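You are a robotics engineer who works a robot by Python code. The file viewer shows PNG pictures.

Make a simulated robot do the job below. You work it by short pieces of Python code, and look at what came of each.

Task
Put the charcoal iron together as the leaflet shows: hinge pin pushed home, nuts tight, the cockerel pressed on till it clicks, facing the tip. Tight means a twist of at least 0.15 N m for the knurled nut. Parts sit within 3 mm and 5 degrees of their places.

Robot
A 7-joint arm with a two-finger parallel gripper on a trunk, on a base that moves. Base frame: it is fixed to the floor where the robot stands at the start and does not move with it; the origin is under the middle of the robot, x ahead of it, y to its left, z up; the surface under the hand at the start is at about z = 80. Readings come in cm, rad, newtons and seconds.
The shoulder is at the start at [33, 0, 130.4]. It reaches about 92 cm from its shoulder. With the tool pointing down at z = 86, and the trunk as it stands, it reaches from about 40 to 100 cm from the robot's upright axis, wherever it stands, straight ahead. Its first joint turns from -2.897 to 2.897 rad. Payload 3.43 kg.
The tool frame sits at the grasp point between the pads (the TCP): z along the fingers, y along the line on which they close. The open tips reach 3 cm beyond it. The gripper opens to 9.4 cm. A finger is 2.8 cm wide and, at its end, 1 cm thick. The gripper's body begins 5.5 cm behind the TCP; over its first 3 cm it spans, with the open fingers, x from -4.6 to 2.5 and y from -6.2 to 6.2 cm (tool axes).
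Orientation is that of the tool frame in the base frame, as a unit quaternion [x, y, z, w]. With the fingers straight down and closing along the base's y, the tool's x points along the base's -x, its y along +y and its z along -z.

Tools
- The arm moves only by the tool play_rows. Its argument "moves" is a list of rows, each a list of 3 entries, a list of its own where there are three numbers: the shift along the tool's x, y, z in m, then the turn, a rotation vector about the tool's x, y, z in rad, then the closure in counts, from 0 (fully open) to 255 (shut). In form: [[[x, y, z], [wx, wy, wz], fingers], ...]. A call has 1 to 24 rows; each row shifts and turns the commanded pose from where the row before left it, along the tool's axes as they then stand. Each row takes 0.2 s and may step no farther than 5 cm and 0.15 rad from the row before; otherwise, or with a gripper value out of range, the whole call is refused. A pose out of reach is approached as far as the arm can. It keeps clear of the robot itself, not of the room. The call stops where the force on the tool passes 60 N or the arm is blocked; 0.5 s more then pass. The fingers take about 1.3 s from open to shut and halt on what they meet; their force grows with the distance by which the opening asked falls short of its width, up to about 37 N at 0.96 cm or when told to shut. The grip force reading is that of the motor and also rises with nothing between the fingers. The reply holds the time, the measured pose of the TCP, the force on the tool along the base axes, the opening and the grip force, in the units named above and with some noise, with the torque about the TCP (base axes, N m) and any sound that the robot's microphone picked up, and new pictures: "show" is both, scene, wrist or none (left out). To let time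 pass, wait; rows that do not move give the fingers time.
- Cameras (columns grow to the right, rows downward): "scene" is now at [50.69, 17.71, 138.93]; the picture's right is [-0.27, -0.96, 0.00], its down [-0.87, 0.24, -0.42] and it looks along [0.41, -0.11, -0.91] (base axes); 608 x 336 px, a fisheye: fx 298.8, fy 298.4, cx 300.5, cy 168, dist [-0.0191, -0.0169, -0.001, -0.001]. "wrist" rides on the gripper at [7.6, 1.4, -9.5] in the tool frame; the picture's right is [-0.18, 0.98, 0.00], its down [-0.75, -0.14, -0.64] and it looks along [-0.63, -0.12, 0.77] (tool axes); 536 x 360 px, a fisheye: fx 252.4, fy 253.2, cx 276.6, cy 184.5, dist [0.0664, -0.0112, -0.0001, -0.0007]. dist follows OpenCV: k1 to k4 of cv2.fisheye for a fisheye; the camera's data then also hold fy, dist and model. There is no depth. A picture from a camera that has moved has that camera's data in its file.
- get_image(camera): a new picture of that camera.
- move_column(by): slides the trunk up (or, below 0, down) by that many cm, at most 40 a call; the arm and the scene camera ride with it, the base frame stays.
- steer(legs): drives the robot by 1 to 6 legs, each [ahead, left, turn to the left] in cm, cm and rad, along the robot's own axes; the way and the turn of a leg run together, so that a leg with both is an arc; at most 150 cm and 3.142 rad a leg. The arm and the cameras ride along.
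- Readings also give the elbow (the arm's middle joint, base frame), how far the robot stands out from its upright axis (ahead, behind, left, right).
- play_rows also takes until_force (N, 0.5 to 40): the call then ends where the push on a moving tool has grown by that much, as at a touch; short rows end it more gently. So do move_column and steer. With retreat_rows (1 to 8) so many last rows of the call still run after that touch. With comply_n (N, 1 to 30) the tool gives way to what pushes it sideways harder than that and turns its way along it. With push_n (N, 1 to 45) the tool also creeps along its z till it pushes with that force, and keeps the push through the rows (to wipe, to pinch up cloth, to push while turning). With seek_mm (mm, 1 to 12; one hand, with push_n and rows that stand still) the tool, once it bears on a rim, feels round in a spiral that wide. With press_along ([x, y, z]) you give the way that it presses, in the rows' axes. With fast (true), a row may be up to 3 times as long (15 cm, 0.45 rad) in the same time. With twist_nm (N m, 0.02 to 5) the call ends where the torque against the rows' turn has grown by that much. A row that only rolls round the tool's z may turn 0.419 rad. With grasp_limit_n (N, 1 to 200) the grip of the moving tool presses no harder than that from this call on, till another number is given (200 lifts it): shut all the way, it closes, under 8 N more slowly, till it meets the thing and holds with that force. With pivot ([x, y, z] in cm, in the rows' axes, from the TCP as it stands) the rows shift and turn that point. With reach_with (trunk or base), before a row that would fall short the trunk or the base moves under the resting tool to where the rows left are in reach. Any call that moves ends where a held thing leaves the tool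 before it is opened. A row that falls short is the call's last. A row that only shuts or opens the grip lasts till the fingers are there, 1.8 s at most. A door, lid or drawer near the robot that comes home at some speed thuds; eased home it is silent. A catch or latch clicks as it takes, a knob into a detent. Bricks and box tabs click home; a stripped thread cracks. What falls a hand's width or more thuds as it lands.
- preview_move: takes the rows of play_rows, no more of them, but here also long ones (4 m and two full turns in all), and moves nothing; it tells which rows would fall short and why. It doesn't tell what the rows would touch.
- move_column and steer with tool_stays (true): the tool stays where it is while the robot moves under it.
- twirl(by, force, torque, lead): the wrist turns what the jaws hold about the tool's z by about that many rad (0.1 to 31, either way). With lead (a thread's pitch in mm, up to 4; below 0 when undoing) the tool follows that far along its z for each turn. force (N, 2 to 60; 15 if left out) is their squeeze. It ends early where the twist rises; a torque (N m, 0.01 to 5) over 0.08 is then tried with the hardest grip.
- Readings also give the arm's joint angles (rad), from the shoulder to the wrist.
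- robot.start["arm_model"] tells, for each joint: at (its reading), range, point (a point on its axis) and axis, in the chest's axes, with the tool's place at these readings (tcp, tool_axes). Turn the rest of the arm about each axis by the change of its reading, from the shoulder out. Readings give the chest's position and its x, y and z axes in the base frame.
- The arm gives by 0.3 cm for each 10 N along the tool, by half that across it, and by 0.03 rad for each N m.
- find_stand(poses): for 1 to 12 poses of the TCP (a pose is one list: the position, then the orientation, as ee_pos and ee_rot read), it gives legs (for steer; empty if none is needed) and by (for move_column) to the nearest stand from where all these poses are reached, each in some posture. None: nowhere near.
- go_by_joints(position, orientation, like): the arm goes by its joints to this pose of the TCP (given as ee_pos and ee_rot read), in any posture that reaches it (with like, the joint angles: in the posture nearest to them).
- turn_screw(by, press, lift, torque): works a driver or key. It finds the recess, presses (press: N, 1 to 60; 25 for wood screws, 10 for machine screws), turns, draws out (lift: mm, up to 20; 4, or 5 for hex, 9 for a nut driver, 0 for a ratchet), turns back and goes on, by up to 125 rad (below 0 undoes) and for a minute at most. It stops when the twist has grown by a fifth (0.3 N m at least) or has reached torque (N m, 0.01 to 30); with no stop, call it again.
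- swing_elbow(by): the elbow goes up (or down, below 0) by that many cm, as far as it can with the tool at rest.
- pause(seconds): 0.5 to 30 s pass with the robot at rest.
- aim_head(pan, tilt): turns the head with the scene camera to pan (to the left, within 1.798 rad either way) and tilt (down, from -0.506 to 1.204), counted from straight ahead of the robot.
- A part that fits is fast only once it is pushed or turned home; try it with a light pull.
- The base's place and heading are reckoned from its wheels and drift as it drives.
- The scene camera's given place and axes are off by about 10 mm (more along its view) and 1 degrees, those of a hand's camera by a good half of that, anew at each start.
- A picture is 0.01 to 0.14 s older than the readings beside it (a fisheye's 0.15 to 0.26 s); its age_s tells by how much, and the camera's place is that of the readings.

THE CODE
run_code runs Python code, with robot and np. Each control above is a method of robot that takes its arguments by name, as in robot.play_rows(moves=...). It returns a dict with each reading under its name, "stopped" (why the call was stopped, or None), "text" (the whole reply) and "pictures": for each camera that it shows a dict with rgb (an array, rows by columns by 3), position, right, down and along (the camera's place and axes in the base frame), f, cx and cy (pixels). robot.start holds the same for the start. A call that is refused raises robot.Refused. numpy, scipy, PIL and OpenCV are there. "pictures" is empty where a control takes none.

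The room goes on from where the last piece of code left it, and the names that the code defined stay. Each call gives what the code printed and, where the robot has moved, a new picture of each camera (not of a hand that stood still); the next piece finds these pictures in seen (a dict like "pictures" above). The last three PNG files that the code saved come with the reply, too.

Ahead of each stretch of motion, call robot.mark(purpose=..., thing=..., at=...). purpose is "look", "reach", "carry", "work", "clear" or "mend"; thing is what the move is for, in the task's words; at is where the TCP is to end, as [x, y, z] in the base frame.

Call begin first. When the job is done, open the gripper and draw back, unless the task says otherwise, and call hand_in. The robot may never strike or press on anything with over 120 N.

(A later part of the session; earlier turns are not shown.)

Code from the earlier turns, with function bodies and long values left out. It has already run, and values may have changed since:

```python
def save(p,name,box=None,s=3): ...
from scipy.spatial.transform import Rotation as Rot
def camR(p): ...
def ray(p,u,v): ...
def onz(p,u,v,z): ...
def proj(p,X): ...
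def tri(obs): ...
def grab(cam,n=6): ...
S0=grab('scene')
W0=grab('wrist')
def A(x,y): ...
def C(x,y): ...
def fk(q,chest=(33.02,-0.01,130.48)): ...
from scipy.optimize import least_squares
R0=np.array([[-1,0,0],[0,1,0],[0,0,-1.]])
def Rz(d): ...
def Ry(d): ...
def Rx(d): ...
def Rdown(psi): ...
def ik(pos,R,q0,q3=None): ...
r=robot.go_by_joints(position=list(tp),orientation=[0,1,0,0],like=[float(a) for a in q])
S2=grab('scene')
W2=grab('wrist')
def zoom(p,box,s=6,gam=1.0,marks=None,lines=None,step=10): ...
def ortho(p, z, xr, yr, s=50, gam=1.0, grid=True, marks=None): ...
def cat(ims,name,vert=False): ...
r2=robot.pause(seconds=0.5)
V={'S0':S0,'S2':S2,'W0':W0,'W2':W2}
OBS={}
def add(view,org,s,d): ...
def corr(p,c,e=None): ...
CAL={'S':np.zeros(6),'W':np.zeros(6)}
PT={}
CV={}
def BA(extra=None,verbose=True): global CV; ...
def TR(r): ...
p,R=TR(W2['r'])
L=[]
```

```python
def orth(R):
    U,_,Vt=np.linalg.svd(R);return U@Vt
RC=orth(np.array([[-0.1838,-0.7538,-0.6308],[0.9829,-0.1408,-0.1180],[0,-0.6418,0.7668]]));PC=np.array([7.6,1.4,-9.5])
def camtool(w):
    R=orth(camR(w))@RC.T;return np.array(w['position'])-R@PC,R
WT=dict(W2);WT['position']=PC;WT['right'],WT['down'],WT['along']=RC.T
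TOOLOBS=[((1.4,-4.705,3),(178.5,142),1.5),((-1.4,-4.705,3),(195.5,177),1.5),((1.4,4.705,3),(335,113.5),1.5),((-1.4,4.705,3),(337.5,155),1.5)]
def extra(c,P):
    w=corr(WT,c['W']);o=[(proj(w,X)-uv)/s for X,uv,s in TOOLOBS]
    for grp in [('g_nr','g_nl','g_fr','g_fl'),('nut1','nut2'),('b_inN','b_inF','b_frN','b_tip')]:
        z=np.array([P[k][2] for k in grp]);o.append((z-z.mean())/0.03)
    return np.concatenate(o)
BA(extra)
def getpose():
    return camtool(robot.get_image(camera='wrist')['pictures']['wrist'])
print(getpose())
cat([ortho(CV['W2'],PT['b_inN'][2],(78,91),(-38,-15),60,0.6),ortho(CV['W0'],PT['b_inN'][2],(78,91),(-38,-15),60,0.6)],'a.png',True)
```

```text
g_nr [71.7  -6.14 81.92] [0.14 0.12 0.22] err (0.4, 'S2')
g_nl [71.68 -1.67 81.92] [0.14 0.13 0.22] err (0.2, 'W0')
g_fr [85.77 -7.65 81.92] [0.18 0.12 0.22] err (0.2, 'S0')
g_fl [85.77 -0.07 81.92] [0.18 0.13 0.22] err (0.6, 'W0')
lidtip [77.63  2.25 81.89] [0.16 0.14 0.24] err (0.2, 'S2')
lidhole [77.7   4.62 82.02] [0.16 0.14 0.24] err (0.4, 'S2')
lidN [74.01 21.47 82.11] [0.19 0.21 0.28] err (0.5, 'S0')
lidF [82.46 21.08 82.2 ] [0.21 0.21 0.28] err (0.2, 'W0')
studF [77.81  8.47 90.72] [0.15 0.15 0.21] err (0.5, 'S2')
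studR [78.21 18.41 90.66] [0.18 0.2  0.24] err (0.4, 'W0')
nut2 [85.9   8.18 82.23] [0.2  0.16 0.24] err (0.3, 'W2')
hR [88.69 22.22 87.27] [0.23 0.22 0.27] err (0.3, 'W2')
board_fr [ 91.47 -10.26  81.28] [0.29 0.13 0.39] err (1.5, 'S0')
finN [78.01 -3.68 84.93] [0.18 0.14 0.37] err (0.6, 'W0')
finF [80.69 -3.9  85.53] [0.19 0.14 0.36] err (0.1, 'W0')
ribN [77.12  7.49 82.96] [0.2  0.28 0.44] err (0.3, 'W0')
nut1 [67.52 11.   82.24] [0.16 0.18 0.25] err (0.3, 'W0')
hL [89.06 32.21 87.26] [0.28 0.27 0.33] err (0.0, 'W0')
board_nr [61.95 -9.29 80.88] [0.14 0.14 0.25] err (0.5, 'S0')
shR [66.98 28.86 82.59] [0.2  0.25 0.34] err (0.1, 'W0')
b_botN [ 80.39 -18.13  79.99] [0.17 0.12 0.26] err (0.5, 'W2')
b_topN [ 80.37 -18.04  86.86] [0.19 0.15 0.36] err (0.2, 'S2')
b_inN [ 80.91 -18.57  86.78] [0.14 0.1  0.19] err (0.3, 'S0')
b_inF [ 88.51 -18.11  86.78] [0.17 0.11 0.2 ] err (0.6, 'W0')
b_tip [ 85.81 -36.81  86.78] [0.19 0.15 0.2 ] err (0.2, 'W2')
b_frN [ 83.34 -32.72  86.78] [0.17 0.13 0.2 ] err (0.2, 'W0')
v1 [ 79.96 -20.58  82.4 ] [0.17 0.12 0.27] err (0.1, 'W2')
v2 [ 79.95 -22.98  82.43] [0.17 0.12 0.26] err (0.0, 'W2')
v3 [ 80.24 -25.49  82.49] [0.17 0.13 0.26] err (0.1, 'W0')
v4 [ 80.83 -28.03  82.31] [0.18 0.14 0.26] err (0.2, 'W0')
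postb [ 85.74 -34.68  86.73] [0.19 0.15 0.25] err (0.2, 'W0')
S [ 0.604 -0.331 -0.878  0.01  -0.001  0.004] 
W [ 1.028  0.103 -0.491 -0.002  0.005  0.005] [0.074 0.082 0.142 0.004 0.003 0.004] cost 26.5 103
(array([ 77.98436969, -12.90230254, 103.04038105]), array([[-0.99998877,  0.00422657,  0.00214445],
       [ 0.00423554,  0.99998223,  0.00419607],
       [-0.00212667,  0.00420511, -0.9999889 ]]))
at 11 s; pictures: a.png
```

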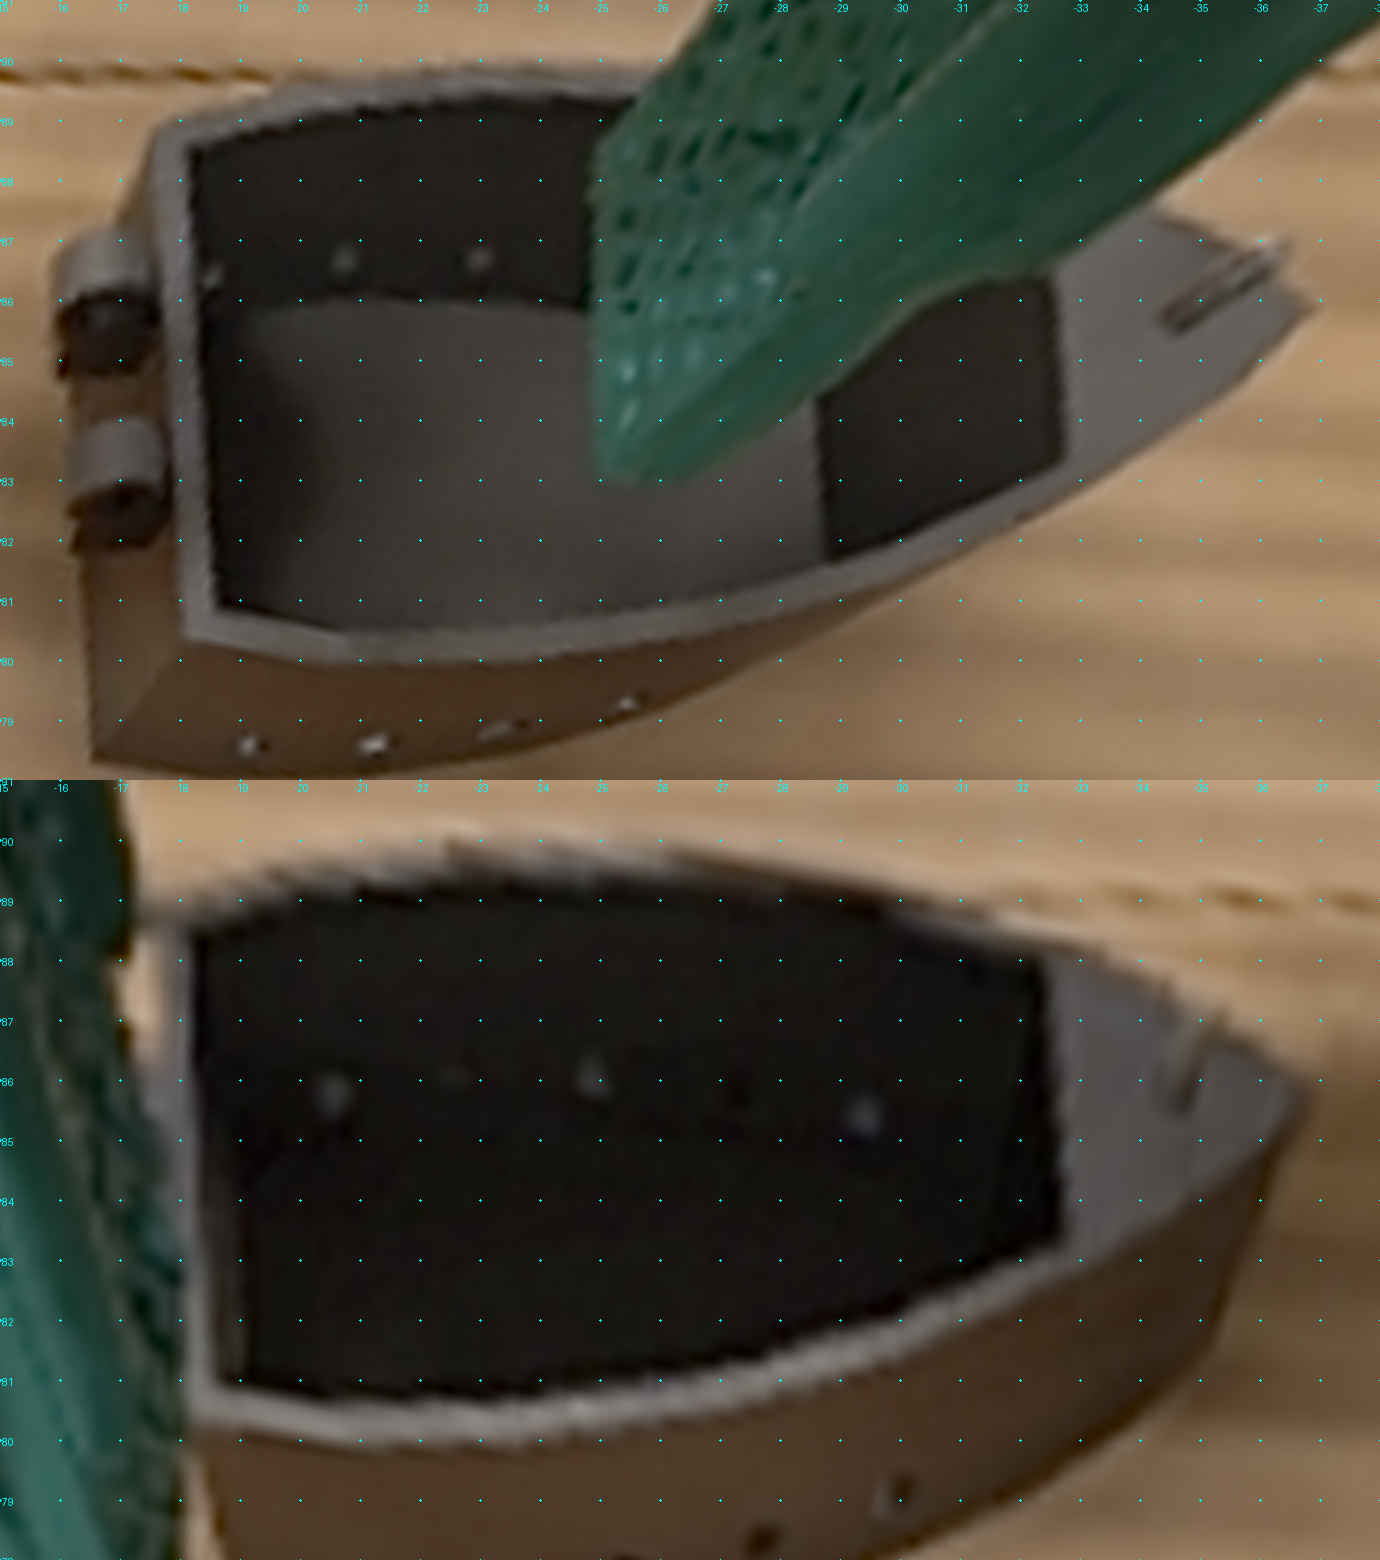

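```python
from scipy.spatial.transform import Slerp
GRIP=[0];LAST={}
def cnt(w): return int(round(np.clip(255*(1-w/9.41),0,255)))
def path(p0,R0_,wps,blend=3.0,vmax=3.5,wmax=0.13,nmin=1):
    # wps: list of (pos,R); rounded corners, eased speed
    Ps=[np.array(p0,float)]+[np.array(w[0],float) for w in wps];Rs=Rot.from_matrix([R0_]+[w[1] for w in wps])
    seg=[max(np.linalg.norm(Ps[i+1]-Ps[i])/vmax,(Rs[i].inv()*Rs[i+1]).magnitude()/wmax,1e-3) for i in range(len(wps))]
    T=np.r_[0,np.cumsum(seg)];sl=Slerp(T,Rs);Pa=np.array(Ps)
    lin=lambda t:np.array([np.interp(t,T,Pa[:,k]) for k in range(3)])
    def at(t):
        for i in range(1,len(T)-1):
            b=min(blend/vmax,seg[i-1]/2,seg[i]/2)
            if abs(t-T[i])<b:
                u=(t-T[i]+b)/(2*b);return (1-u)**2*lin(T[i]-b)+2*u*(1-u)*Pa[i]+u*u*lin(T[i]+b)
        return lin(t)
    n=max(nmin,1)
    while True:
        w=np.array([min(1,0.35+0.35*min(i,n-1-i)) for i in range(n)])
        if w.sum()>=T[-1]:break
        n+=1
    ts=np.minimum(np.cumsum(w)/w.sum()*T[-1],T[-1])
    return [(at(t),sl(t).as_matrix()) for t in ts]
def torows(p,R,poses,gs):
    rows=[]
    for (p1,R1),g in zip(poses,gs):
        rows.append([[float(a) for a in R.T@(p1-p)/100],[float(a) for a in Rot.from_matrix(R.T@R1).as_rotvec()],int(g)]);p,R=p1,R1
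    return rows
def brief(r):
    p,R=getpose();LAST['r']=r
    print('t',r['time_s'],'stop',r['stopped'],'| cam tcp',p.round(2),'ee',r['ee_pos'],'zyx',Rot.from_matrix(R@R0.T).as_euler('ZYX',degrees=True).round(2),'F',r['ft_force'],r.get('mean force'),'T',r['torque'],'open',r['opening'],r['grasp_force'],'q',r['joint angles'])
    known=('time_s','ee_','ft_force','mean force','torque','opening','grasp_force','joint angles','elbow','trunk travel','robot x','stands out','chest','head pan')
    for l in r['text'].split('\n'):
        if l and not l.startswith(known): print('   >>',l)
def go(wps,g=None,gspan=(0,1),blend=3.0,vmax=3.5,wmax=0.13,hold=0,preview=False,nmin=1,**kw):
    p,R=getpose();poses=path(p,R,wps,blend,vmax,wmax,nmin);n=len(poses)
    g1=GRIP[0] if g is None else g
    gs=[round(GRIP[0]+(g1-GRIP[0])*np.clip(((i+1)/n-gspan[0])/(gspan[1]-gspan[0]),0,1)) for i in range(n)]
    rows=torows(p,R,poses,gs)+[[[0,0,0],[0,0,0],int(g1)]]*hold
    if preview: print(len(rows));print(robot.preview_move(moves=torows(p,R,[(np.array(a,float),b) for a,b in wps],[g1]*len(wps)))['text']);return
    for i in range(0,len(rows),24):
        r=robot.play_rows(moves=rows[i:i+24],**kw)
        if r['stopped']:break
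    GRIP[0]=g1;brief(r);return r
def grip(g,**kw):
    r=robot.play_rows(moves=[[[0,0,0],[0,0,0],int(g)]],**kw);GRIP[0]=g;brief(r);return r
def view(name,n=6):
    V[name]=grab('wrist' if name[0]=='W' else 'scene',n);V[name]['r']=LAST['r'];CV[name]=corr(V[name],CAL[name[0]]);return CV[name]
robot.mark(purpose='reach',thing='grate',at=[79.35,-3.87,90.5])
r=go([([79.2,-4.5,96],Rdown(0)),([79.35,-3.87,90.5],Rdown(0))],g=cnt(3.0))
w=view('W3');zoom(w,(180,0,536,260),4).save('a.png')
```

```text
t 13.5 stop None | cam tcp [79.42 -4.13 90.29] ee [79.33, -4.08, 90.25] zyx [ 0.12  0.41 -0.3 ] F [-0.5, -0.3, 0.1] None T [-0.01, 0.02, -0.02] open 3.01 0.1 q [0.915, 1.463, -2.061, 1.969, 1.267, -1.176, 1.141]
   >> joints allow a turn about the tool's z of: [2.269, -4.189]
at 14 s; pictures: scene, wrist, a.png
```

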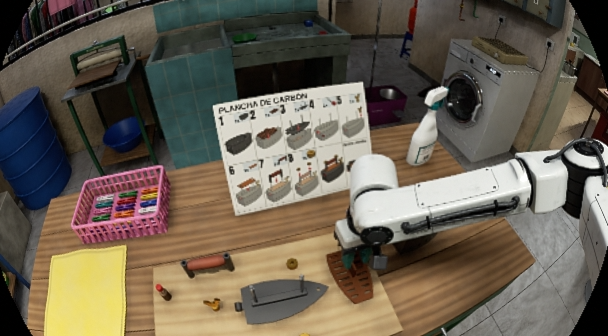

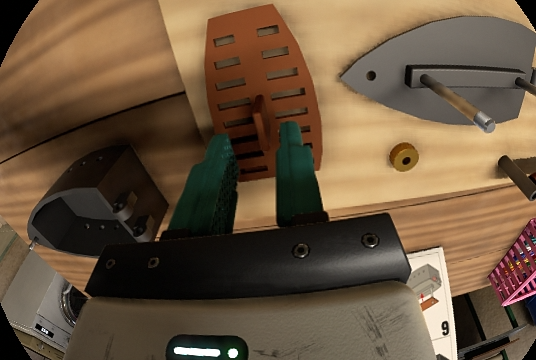

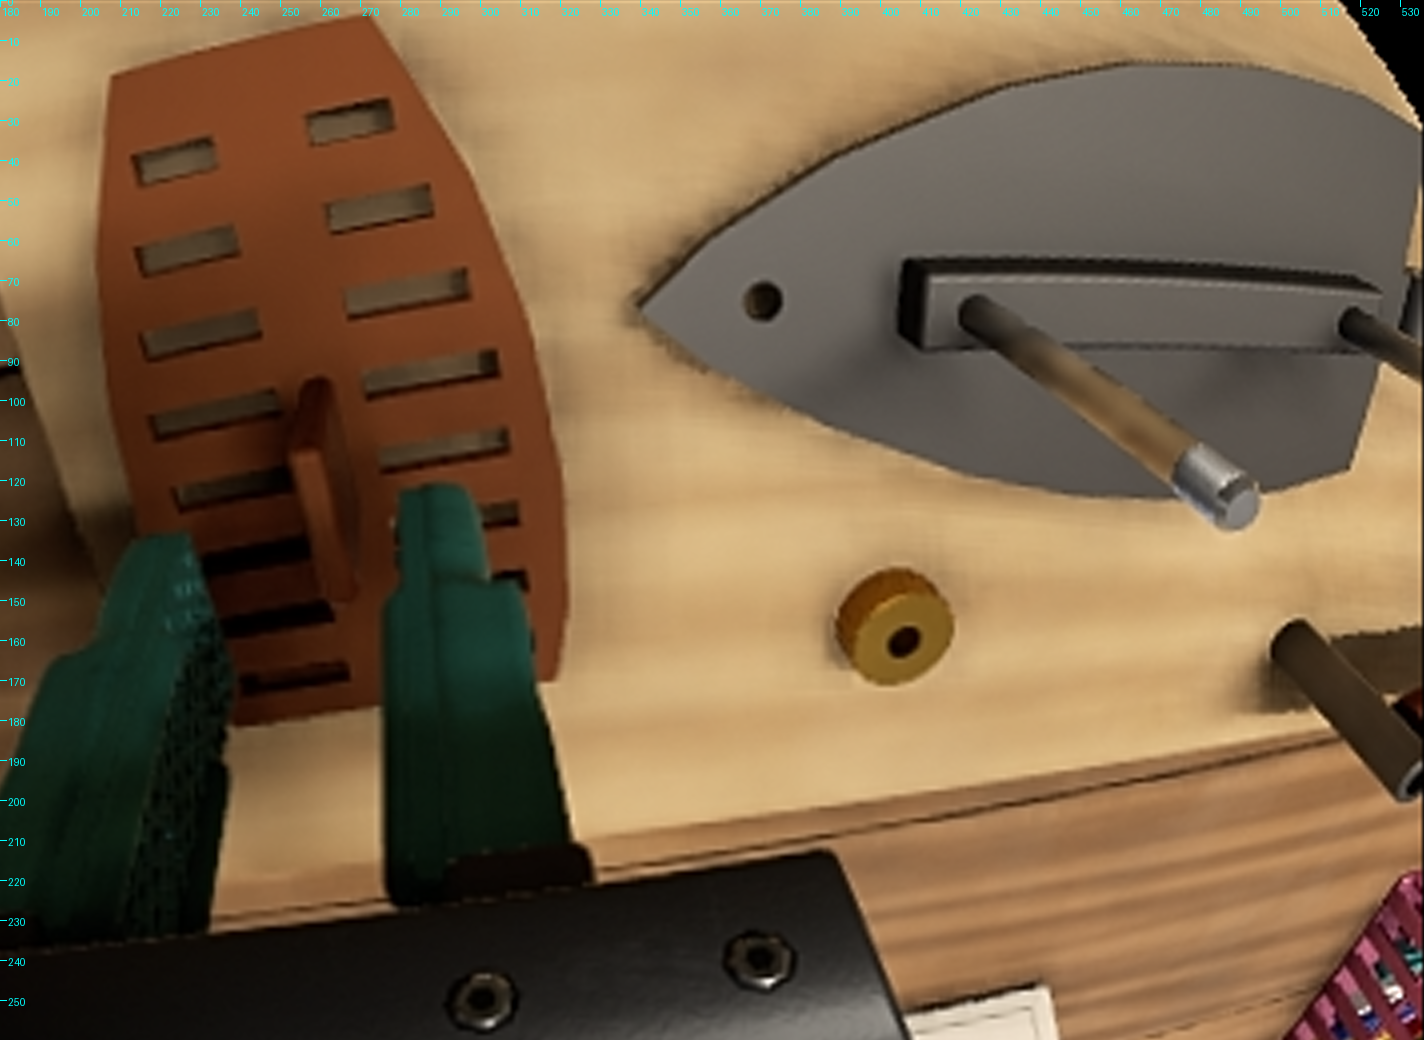

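```python
add('W3',(180,0),4,{'g_nr':(110,76),'g_nl':(370,14),'g_fl':(557,681),'lidtip':(640,311),'lidhole':(763,301),'lidF':(1352,469),'studF':(1239,509),'nut2':(904,641)})
print(getpose())
zoom(CV['W3'],(15,135,185,265),8,0.55,marks=[PT[k] for k in PT if k[0] in 'bvp']).save('a.png')
L=[];p,R=getpose()
for sy in(-1,1):
    L.append([p+R@np.array(t) for t in [(1.4,sy*1.505,-3),(1.4,sy*1.505,0),(1.4,sy*1.505,3),(0,sy*1.505,3),(-1.4,sy*1.505,3),(-1.4,sy*1.505,0),(-1.4,sy*1.505,-3)]])
zoom(CV['W3'],(190,85,330,205),8,0.6,lines=L).save('b.png')
BA(extra,['g_','lid','stud','nut'])
```

```text
(array([79.42460803, -4.1250783 , 90.29326066]), array([[-0.99997212, -0.00209004, -0.00716907],
       [-0.00205181,  0.99998366, -0.00533631],
       [ 0.0071801 , -0.00532145, -0.99996006]]))
g_nr [71.78 -6.3  81.95] [0.1  0.08 0.16] err (0.3, 'S2')
g_nl [71.77 -1.85 81.95] [0.1  0.08 0.16] err (0.3, 'W0')
g_fr [85.82 -7.82 81.96] [0.13 0.09 0.16] err (0.2, 'W2')
g_fl [85.85 -0.27 81.96] [0.13 0.08 0.16] err (0.5, 'W0')
lidtip [77.69  2.06 81.89] [0.11 0.08 0.2 ] err (0.2, 'S2')
lidhole [77.75  4.41 82.  ] [0.12 0.09 0.2 ] err (0.5, 'S2')
lidN [74.13 21.26 81.97] [0.14 0.15 0.23] err (0.5, 'S0')
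lidF [82.56 20.87 82.08] [0.15 0.15 0.21] err (0.3, 'W2')
studF [77.89  8.27 90.7 ] [0.12 0.1  0.16] err (0.5, 'S2')
studR [78.28 18.21 90.56] [0.14 0.14 0.2 ] err (0.4, 'W0')
nut2 [85.98  7.97 82.17] [0.14 0.1  0.19] err (0.3, 'S2')
nut1 [67.62 10.79 82.17] [0.13 0.12 0.19] err (0.3, 'S0')
S [ 0.685 -0.345 -0.729  0.011  0.001  0.003] 
W [ 1.104  0.044 -0.503 -0.005  0.     0.004] [0.064 0.072 0.142 0.003 0.003 0.003] cost 30.9 119
at 14 s; pictures: a.png, b.png
```

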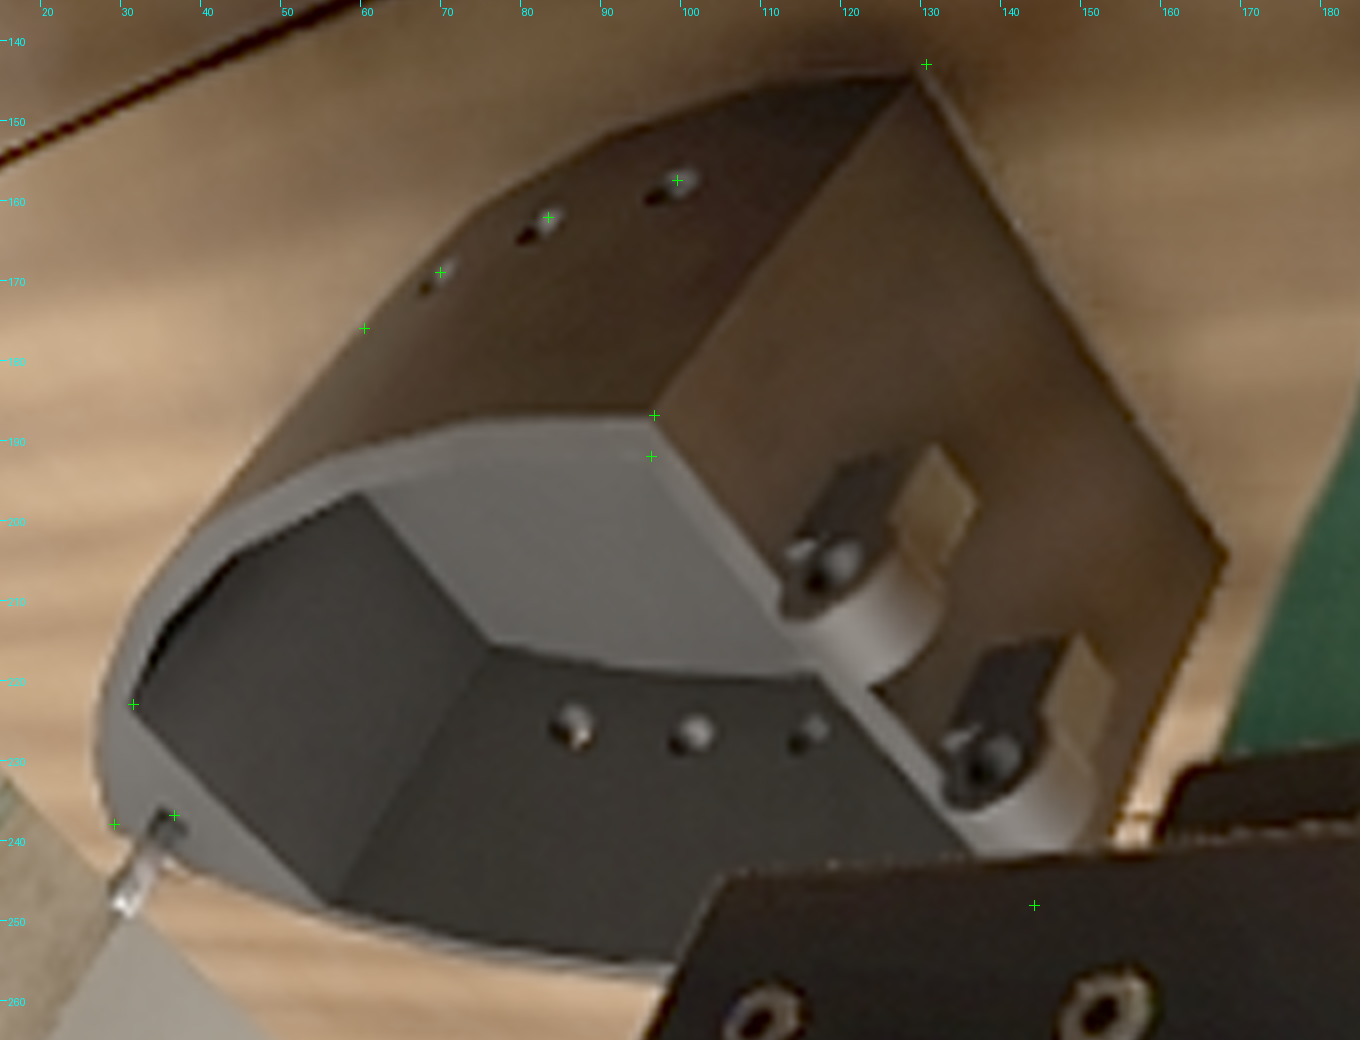

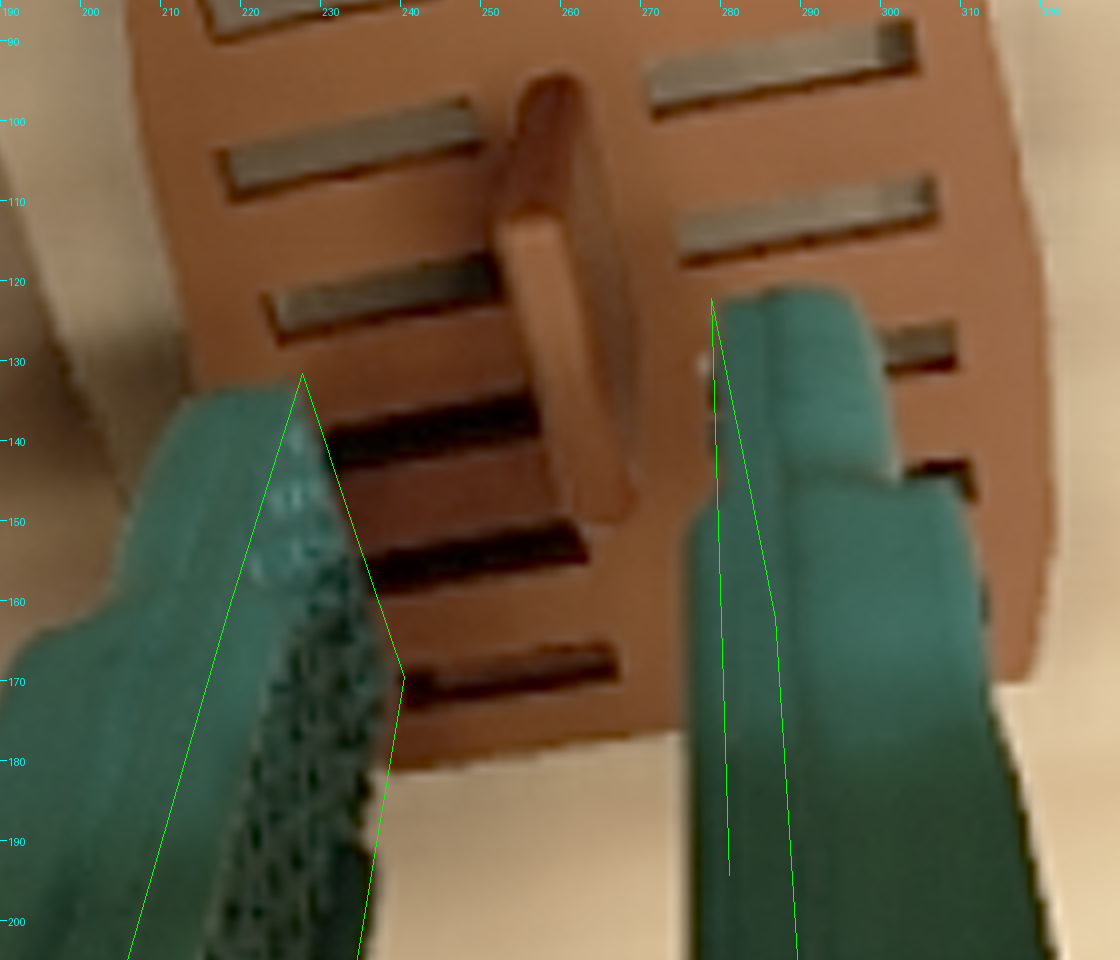

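```python
add('W3',(15,135),8,{'b_botN':(921,72),'b_topN':(651,416),'b_frN':(133,708),'v1':(672,187),'v2':(540,226),'v3':(436,276),'postb':(168,824),'b_frF':(329,903),'postt':(124,903),'b_floorN':(360,492),'b_floorF':(492,644),'lugN':(826,571),'lugF':(988,763),'b_botF':(1231,555)})
add('W2',(110,85),7,{'postt':(99,664),'b_floorN':(271,384)})
TOOLOBS+=[((1.4,-1.505,3),(227.7,132),1.2),((1.4,1.505,3),(279.3,122),1.2)]
BA(extra,['g_','b_','post'])
gc=np.mean([PT[k] for k in('g_nr','g_nl','g_fr','g_fl')],0);print(gc)
robot.mark(purpose='reach',thing='grate',at=[79.4,float(gc[1]),85.9])
r=go([([79.4,gc[1],85.9],Rdown(0))],vmax=2.5)
r=grip(255)
w=view('W4');zoom(w,(160,0,370,220),6,0.8).save('a.png')
```

```text
g_nr [71.78 -6.31 81.94] [0.09 0.07 0.16] err (0.3, 'S2')
g_nl [71.77 -1.85 81.94] [0.09 0.07 0.16] err (0.3, 'W0')
g_fr [85.83 -7.83 81.94] [0.12 0.08 0.16] err (0.2, 'W2')
g_fl [85.85 -0.28 81.95] [0.12 0.08 0.16] err (0.5, 'W0')
b_botN [ 80.47 -18.31  80.01] [0.12 0.09 0.17] err (0.4, 'W2')
b_topN [ 80.43 -18.21  86.8 ] [0.11 0.09 0.16] err (0.3, 'S2')
b_inN [ 80.93 -18.69  86.88] [0.11 0.07 0.16] err (0.4, 'S0')
b_inF [ 88.52 -18.25  86.88] [0.13 0.08 0.16] err (0.6, 'W0')
b_tip [ 85.85 -36.98  86.89] [0.16 0.11 0.16] err (0.4, 'W2')
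b_frN [ 83.37 -32.87  86.89] [0.14 0.1  0.16] err (0.3, 'W0')
postb [ 85.69 -34.75  87.01] [0.15 0.11 0.18] err (0.3, 'W2')
postt [ 85.72 -34.57  88.61] [0.16 0.18 0.19] err (0.1, 'W3')
b_floorN [ 84.23 -32.87  81.19] [0.17 0.19 0.22] err (0.3, 'W3')
S [ 0.739 -0.334 -0.7    0.011  0.     0.004] 
W [ 1.094  0.049 -0.494 -0.005  0.     0.004] [0.052 0.066 0.133 0.003 0.003 0.003] cost 32.9 139
[78.80565071 -4.06741606 81.94170469]
t 14.7 stop None | cam tcp [79.3  -3.93 85.98] ee [79.5, -4.0, 86.09] zyx [ 0.11 -0.17  0.08] F [-0.2, -0.2, -0.3] None T [0.01, -0.05, -0.01] open 3.01 0.0 q [0.904, 1.382, -2.112, 1.899, 1.183, -1.136, 1.131]
   >> joints allow a turn about the tool's z of: [2.618, -4.189]
t 15.6 stop None | cam tcp [79.3  -3.89 85.94] ee [79.5, -3.95, 86.05] zyx [ 0.12 -0.15  0.06] F [-0.3, 1.7, -0.6] [-0.12, 0.52, 0.32] T [-0.01, -0.09, -0.05] open 1.0 36.9 q [0.902, 1.382, -2.112, 1.897, 1.183, -1.136, 1.133]
   >> joints allow a turn about the tool's z of: [2.618, -4.189]
at 16 s; pictures: scene, wrist, a.png
```

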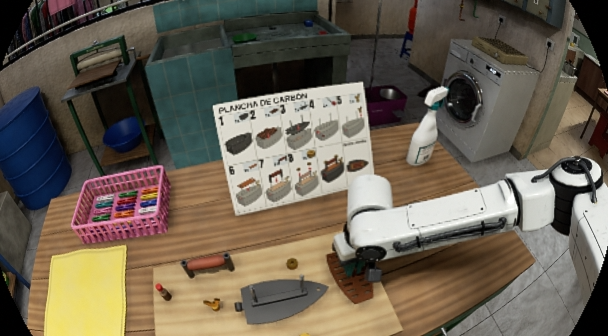

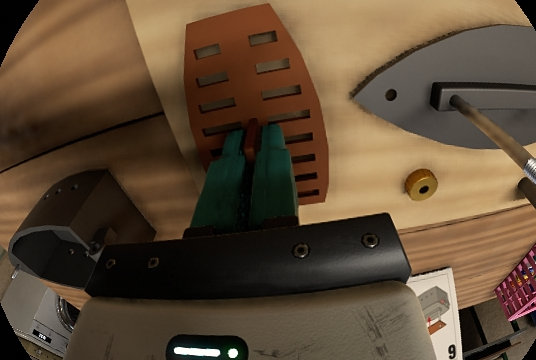

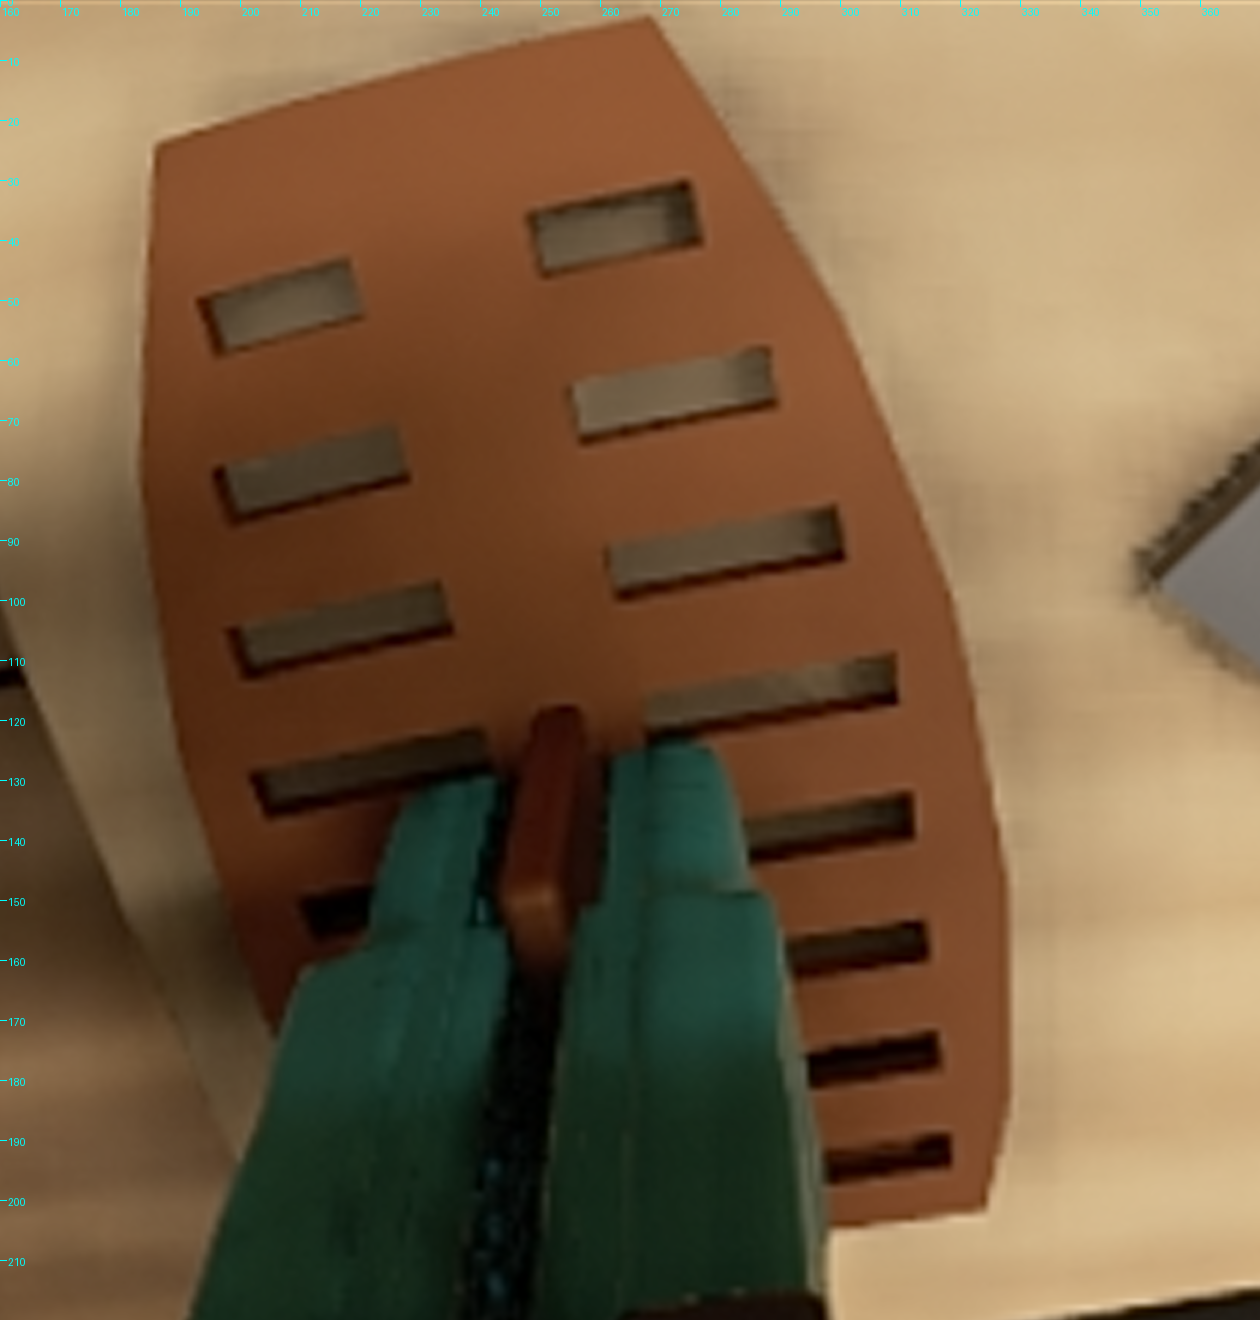

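```python
WC=corr(WT,CAL['W'])
def onplane(p,u,v,ax,val):
    d=ray(p,u,v);o=np.array(p['position'],float);return o+d*(val-o[ax])/d[ax]
for nm,uv in {'Rtip':(261.5,125.5),'Ltip':(242.5,129),'Rstep':(256,152),'Lstep':(245,156),'Rup':(250,215),'Lup':(236,215),'fin':(248,149),'finb':(253,117.5),'Rout':(284.5,148),'Rout2':(289,150)}.items(): print(nm,onplane(WC,*uv,0,1.4).round(2))
zoom(CV['W4'],(205,105,305,240),10,0.5).save('a.png')
cat([zoom(CV['W0'],(100,130,200,250),8,0.5),zoom(CV['W0'],(325,100,425,220),8,0.5)],'b.png')
zoom(CV['W3'],(160,110,330,240),8,0.45).save('c.png')
for k,uv in {'g_nr':(160+155/6,146/6),'g_nl':(160+651/6,15/6),'g_fl':(160+987/6,1210/6)}.items(): print(k,onz(CV['W4'],*uv,81.94).round(2),PT[k].round(2))
```

```text
Rtip [1.4  0.5  2.98]
Ltip [ 1.4  -0.61  2.98]
Rstep [1.4  0.36 0.26]
Lstep [ 1.4  -0.17  0.07]
Rup [ 1.4   0.39 -3.82]
Lup [ 1.4  -0.14 -3.73]
fin [ 1.4  -0.07  0.66]
finb [ 1.4  -0.09  4.3 ]
Rout [1.4  1.74 0.2 ]
Rout2 [ 1.4   1.95 -0.04]
g_nr [71.64 -6.13 81.94] [71.78 -6.31 81.94]
g_nl [71.61 -1.74 81.94] [71.77 -1.85 81.94]
g_fl [85.62 -0.18 81.94] [85.85 -0.28 81.95]
at 16 s; pictures: a.png, b.png, c.png
```

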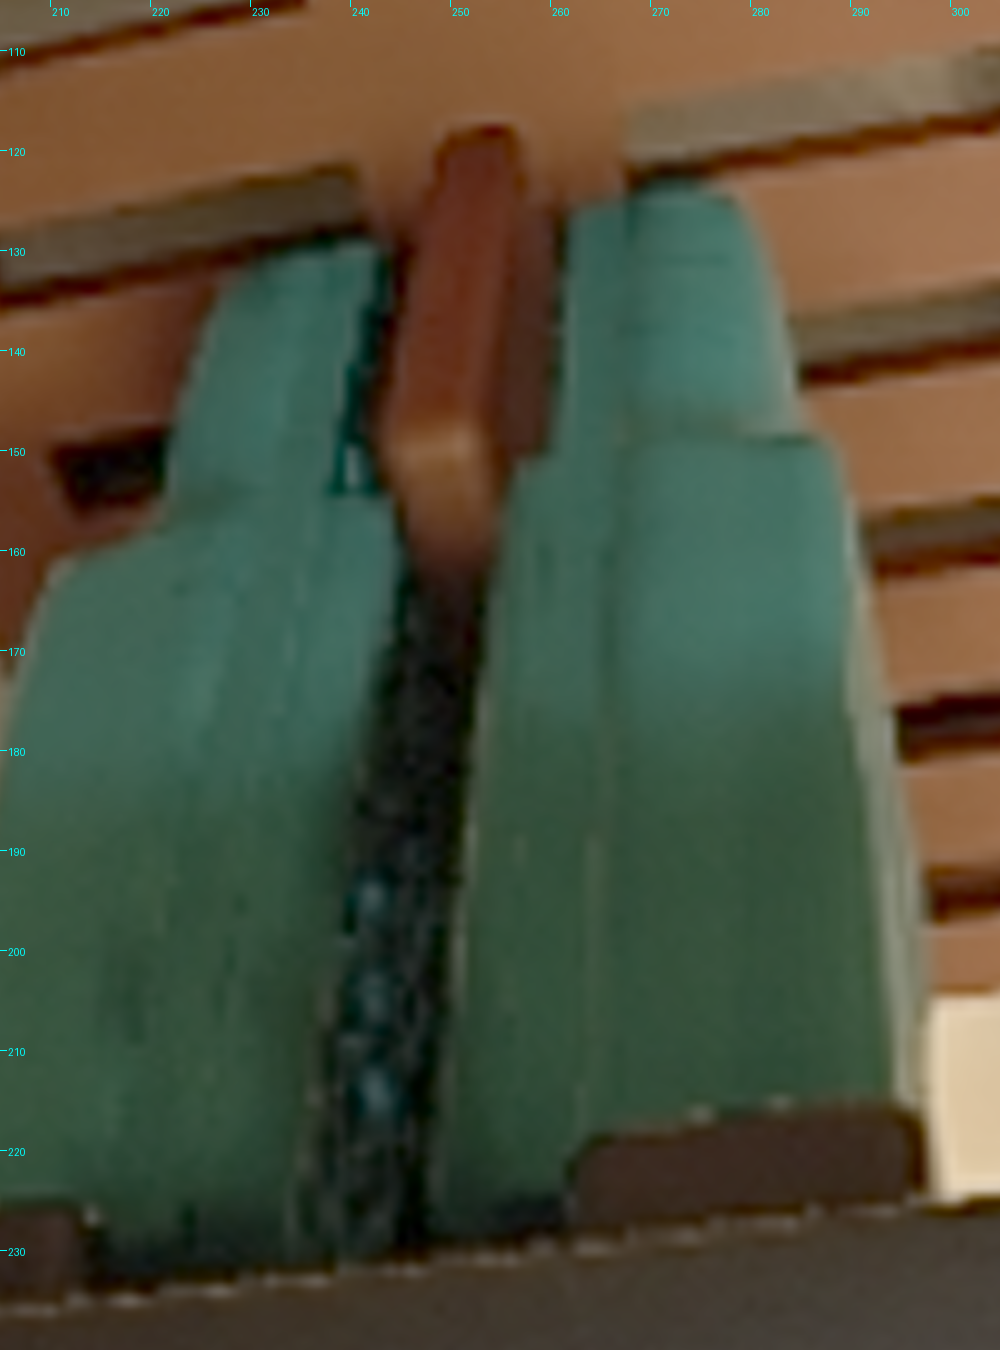

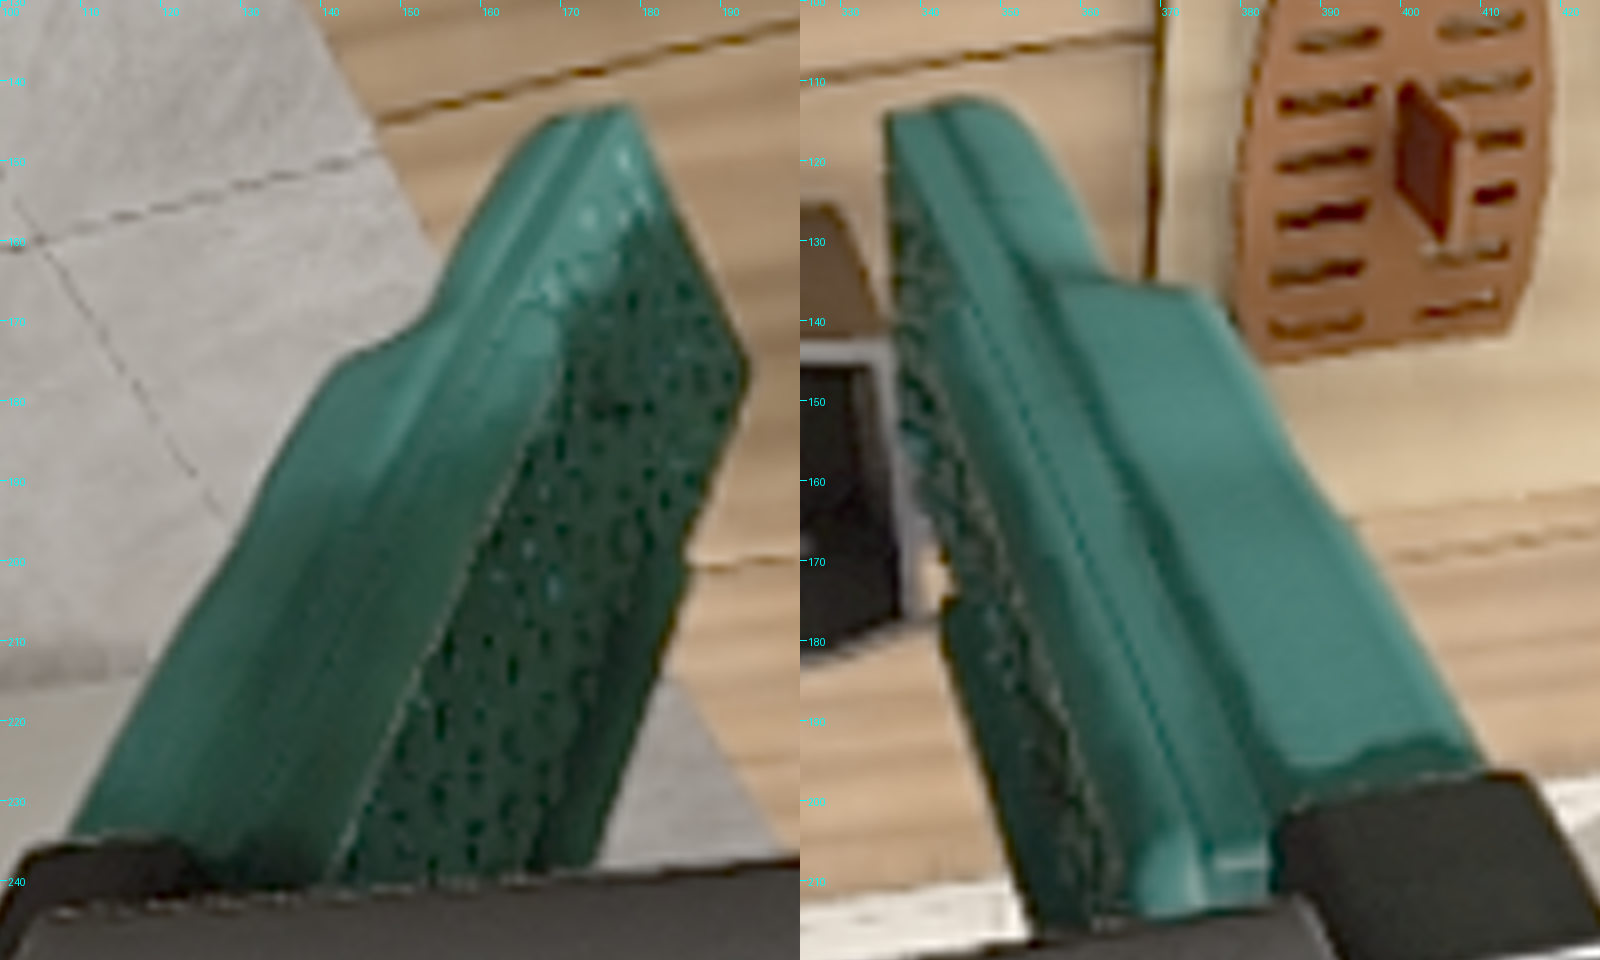

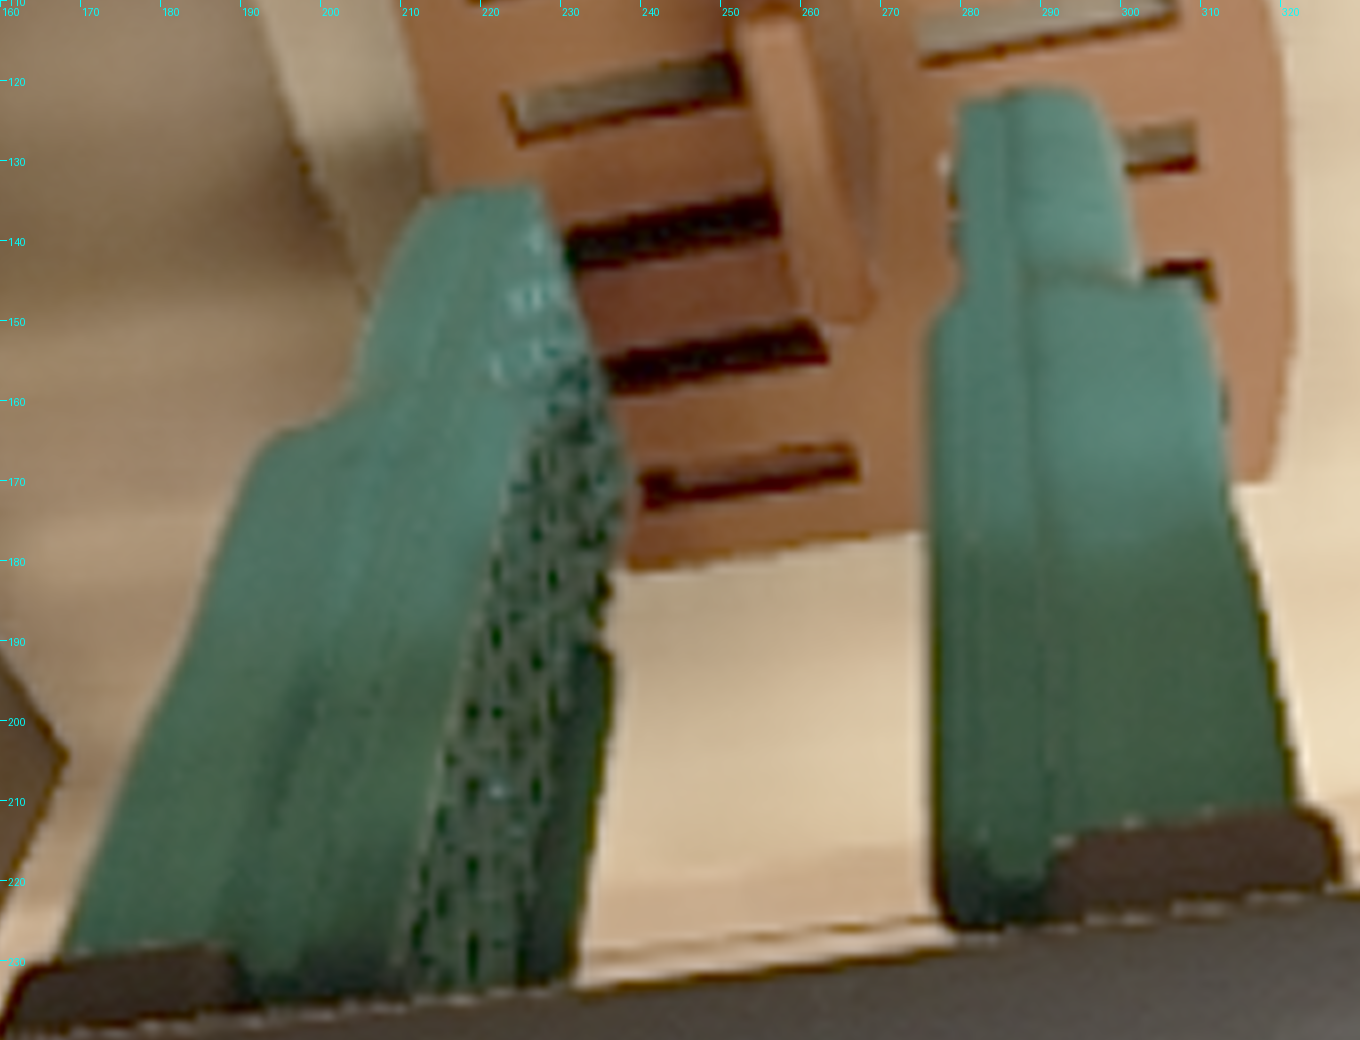

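```python
zoom(CV['W4'],(340,60,536,210),7,0.8,marks=[PT[k] for k in ('lidtip','lidhole','nut2','studF')]).save('a.png')
zoom(CV['W4'],(0,160,170,290),8,0.5,marks=[PT[k] for k in PT if k[0] in 'bvp']).save('b.png')
L=[[(77.9,-4.07+s*.25,81.94),(77.9,-4.07+s*.25,85.2),(80.9,-4.07+s*.25,85.2),(80.9,-4.07+s*.25,81.94),(77.9,-4.07+s*.25,81.94)] for s in(-1,1)]
cat([zoom(CV['W3'],(240,85,285,160),12,0.6,lines=L),zoom(CV['W2'],(325,50,360,100),16,0.6,lines=L),zoom(CV['W0'],(390,100,415,140),20,0.6,lines=L)],'c.png')
```

```text
at 16 s; pictures: a.png, b.png, c.png
```

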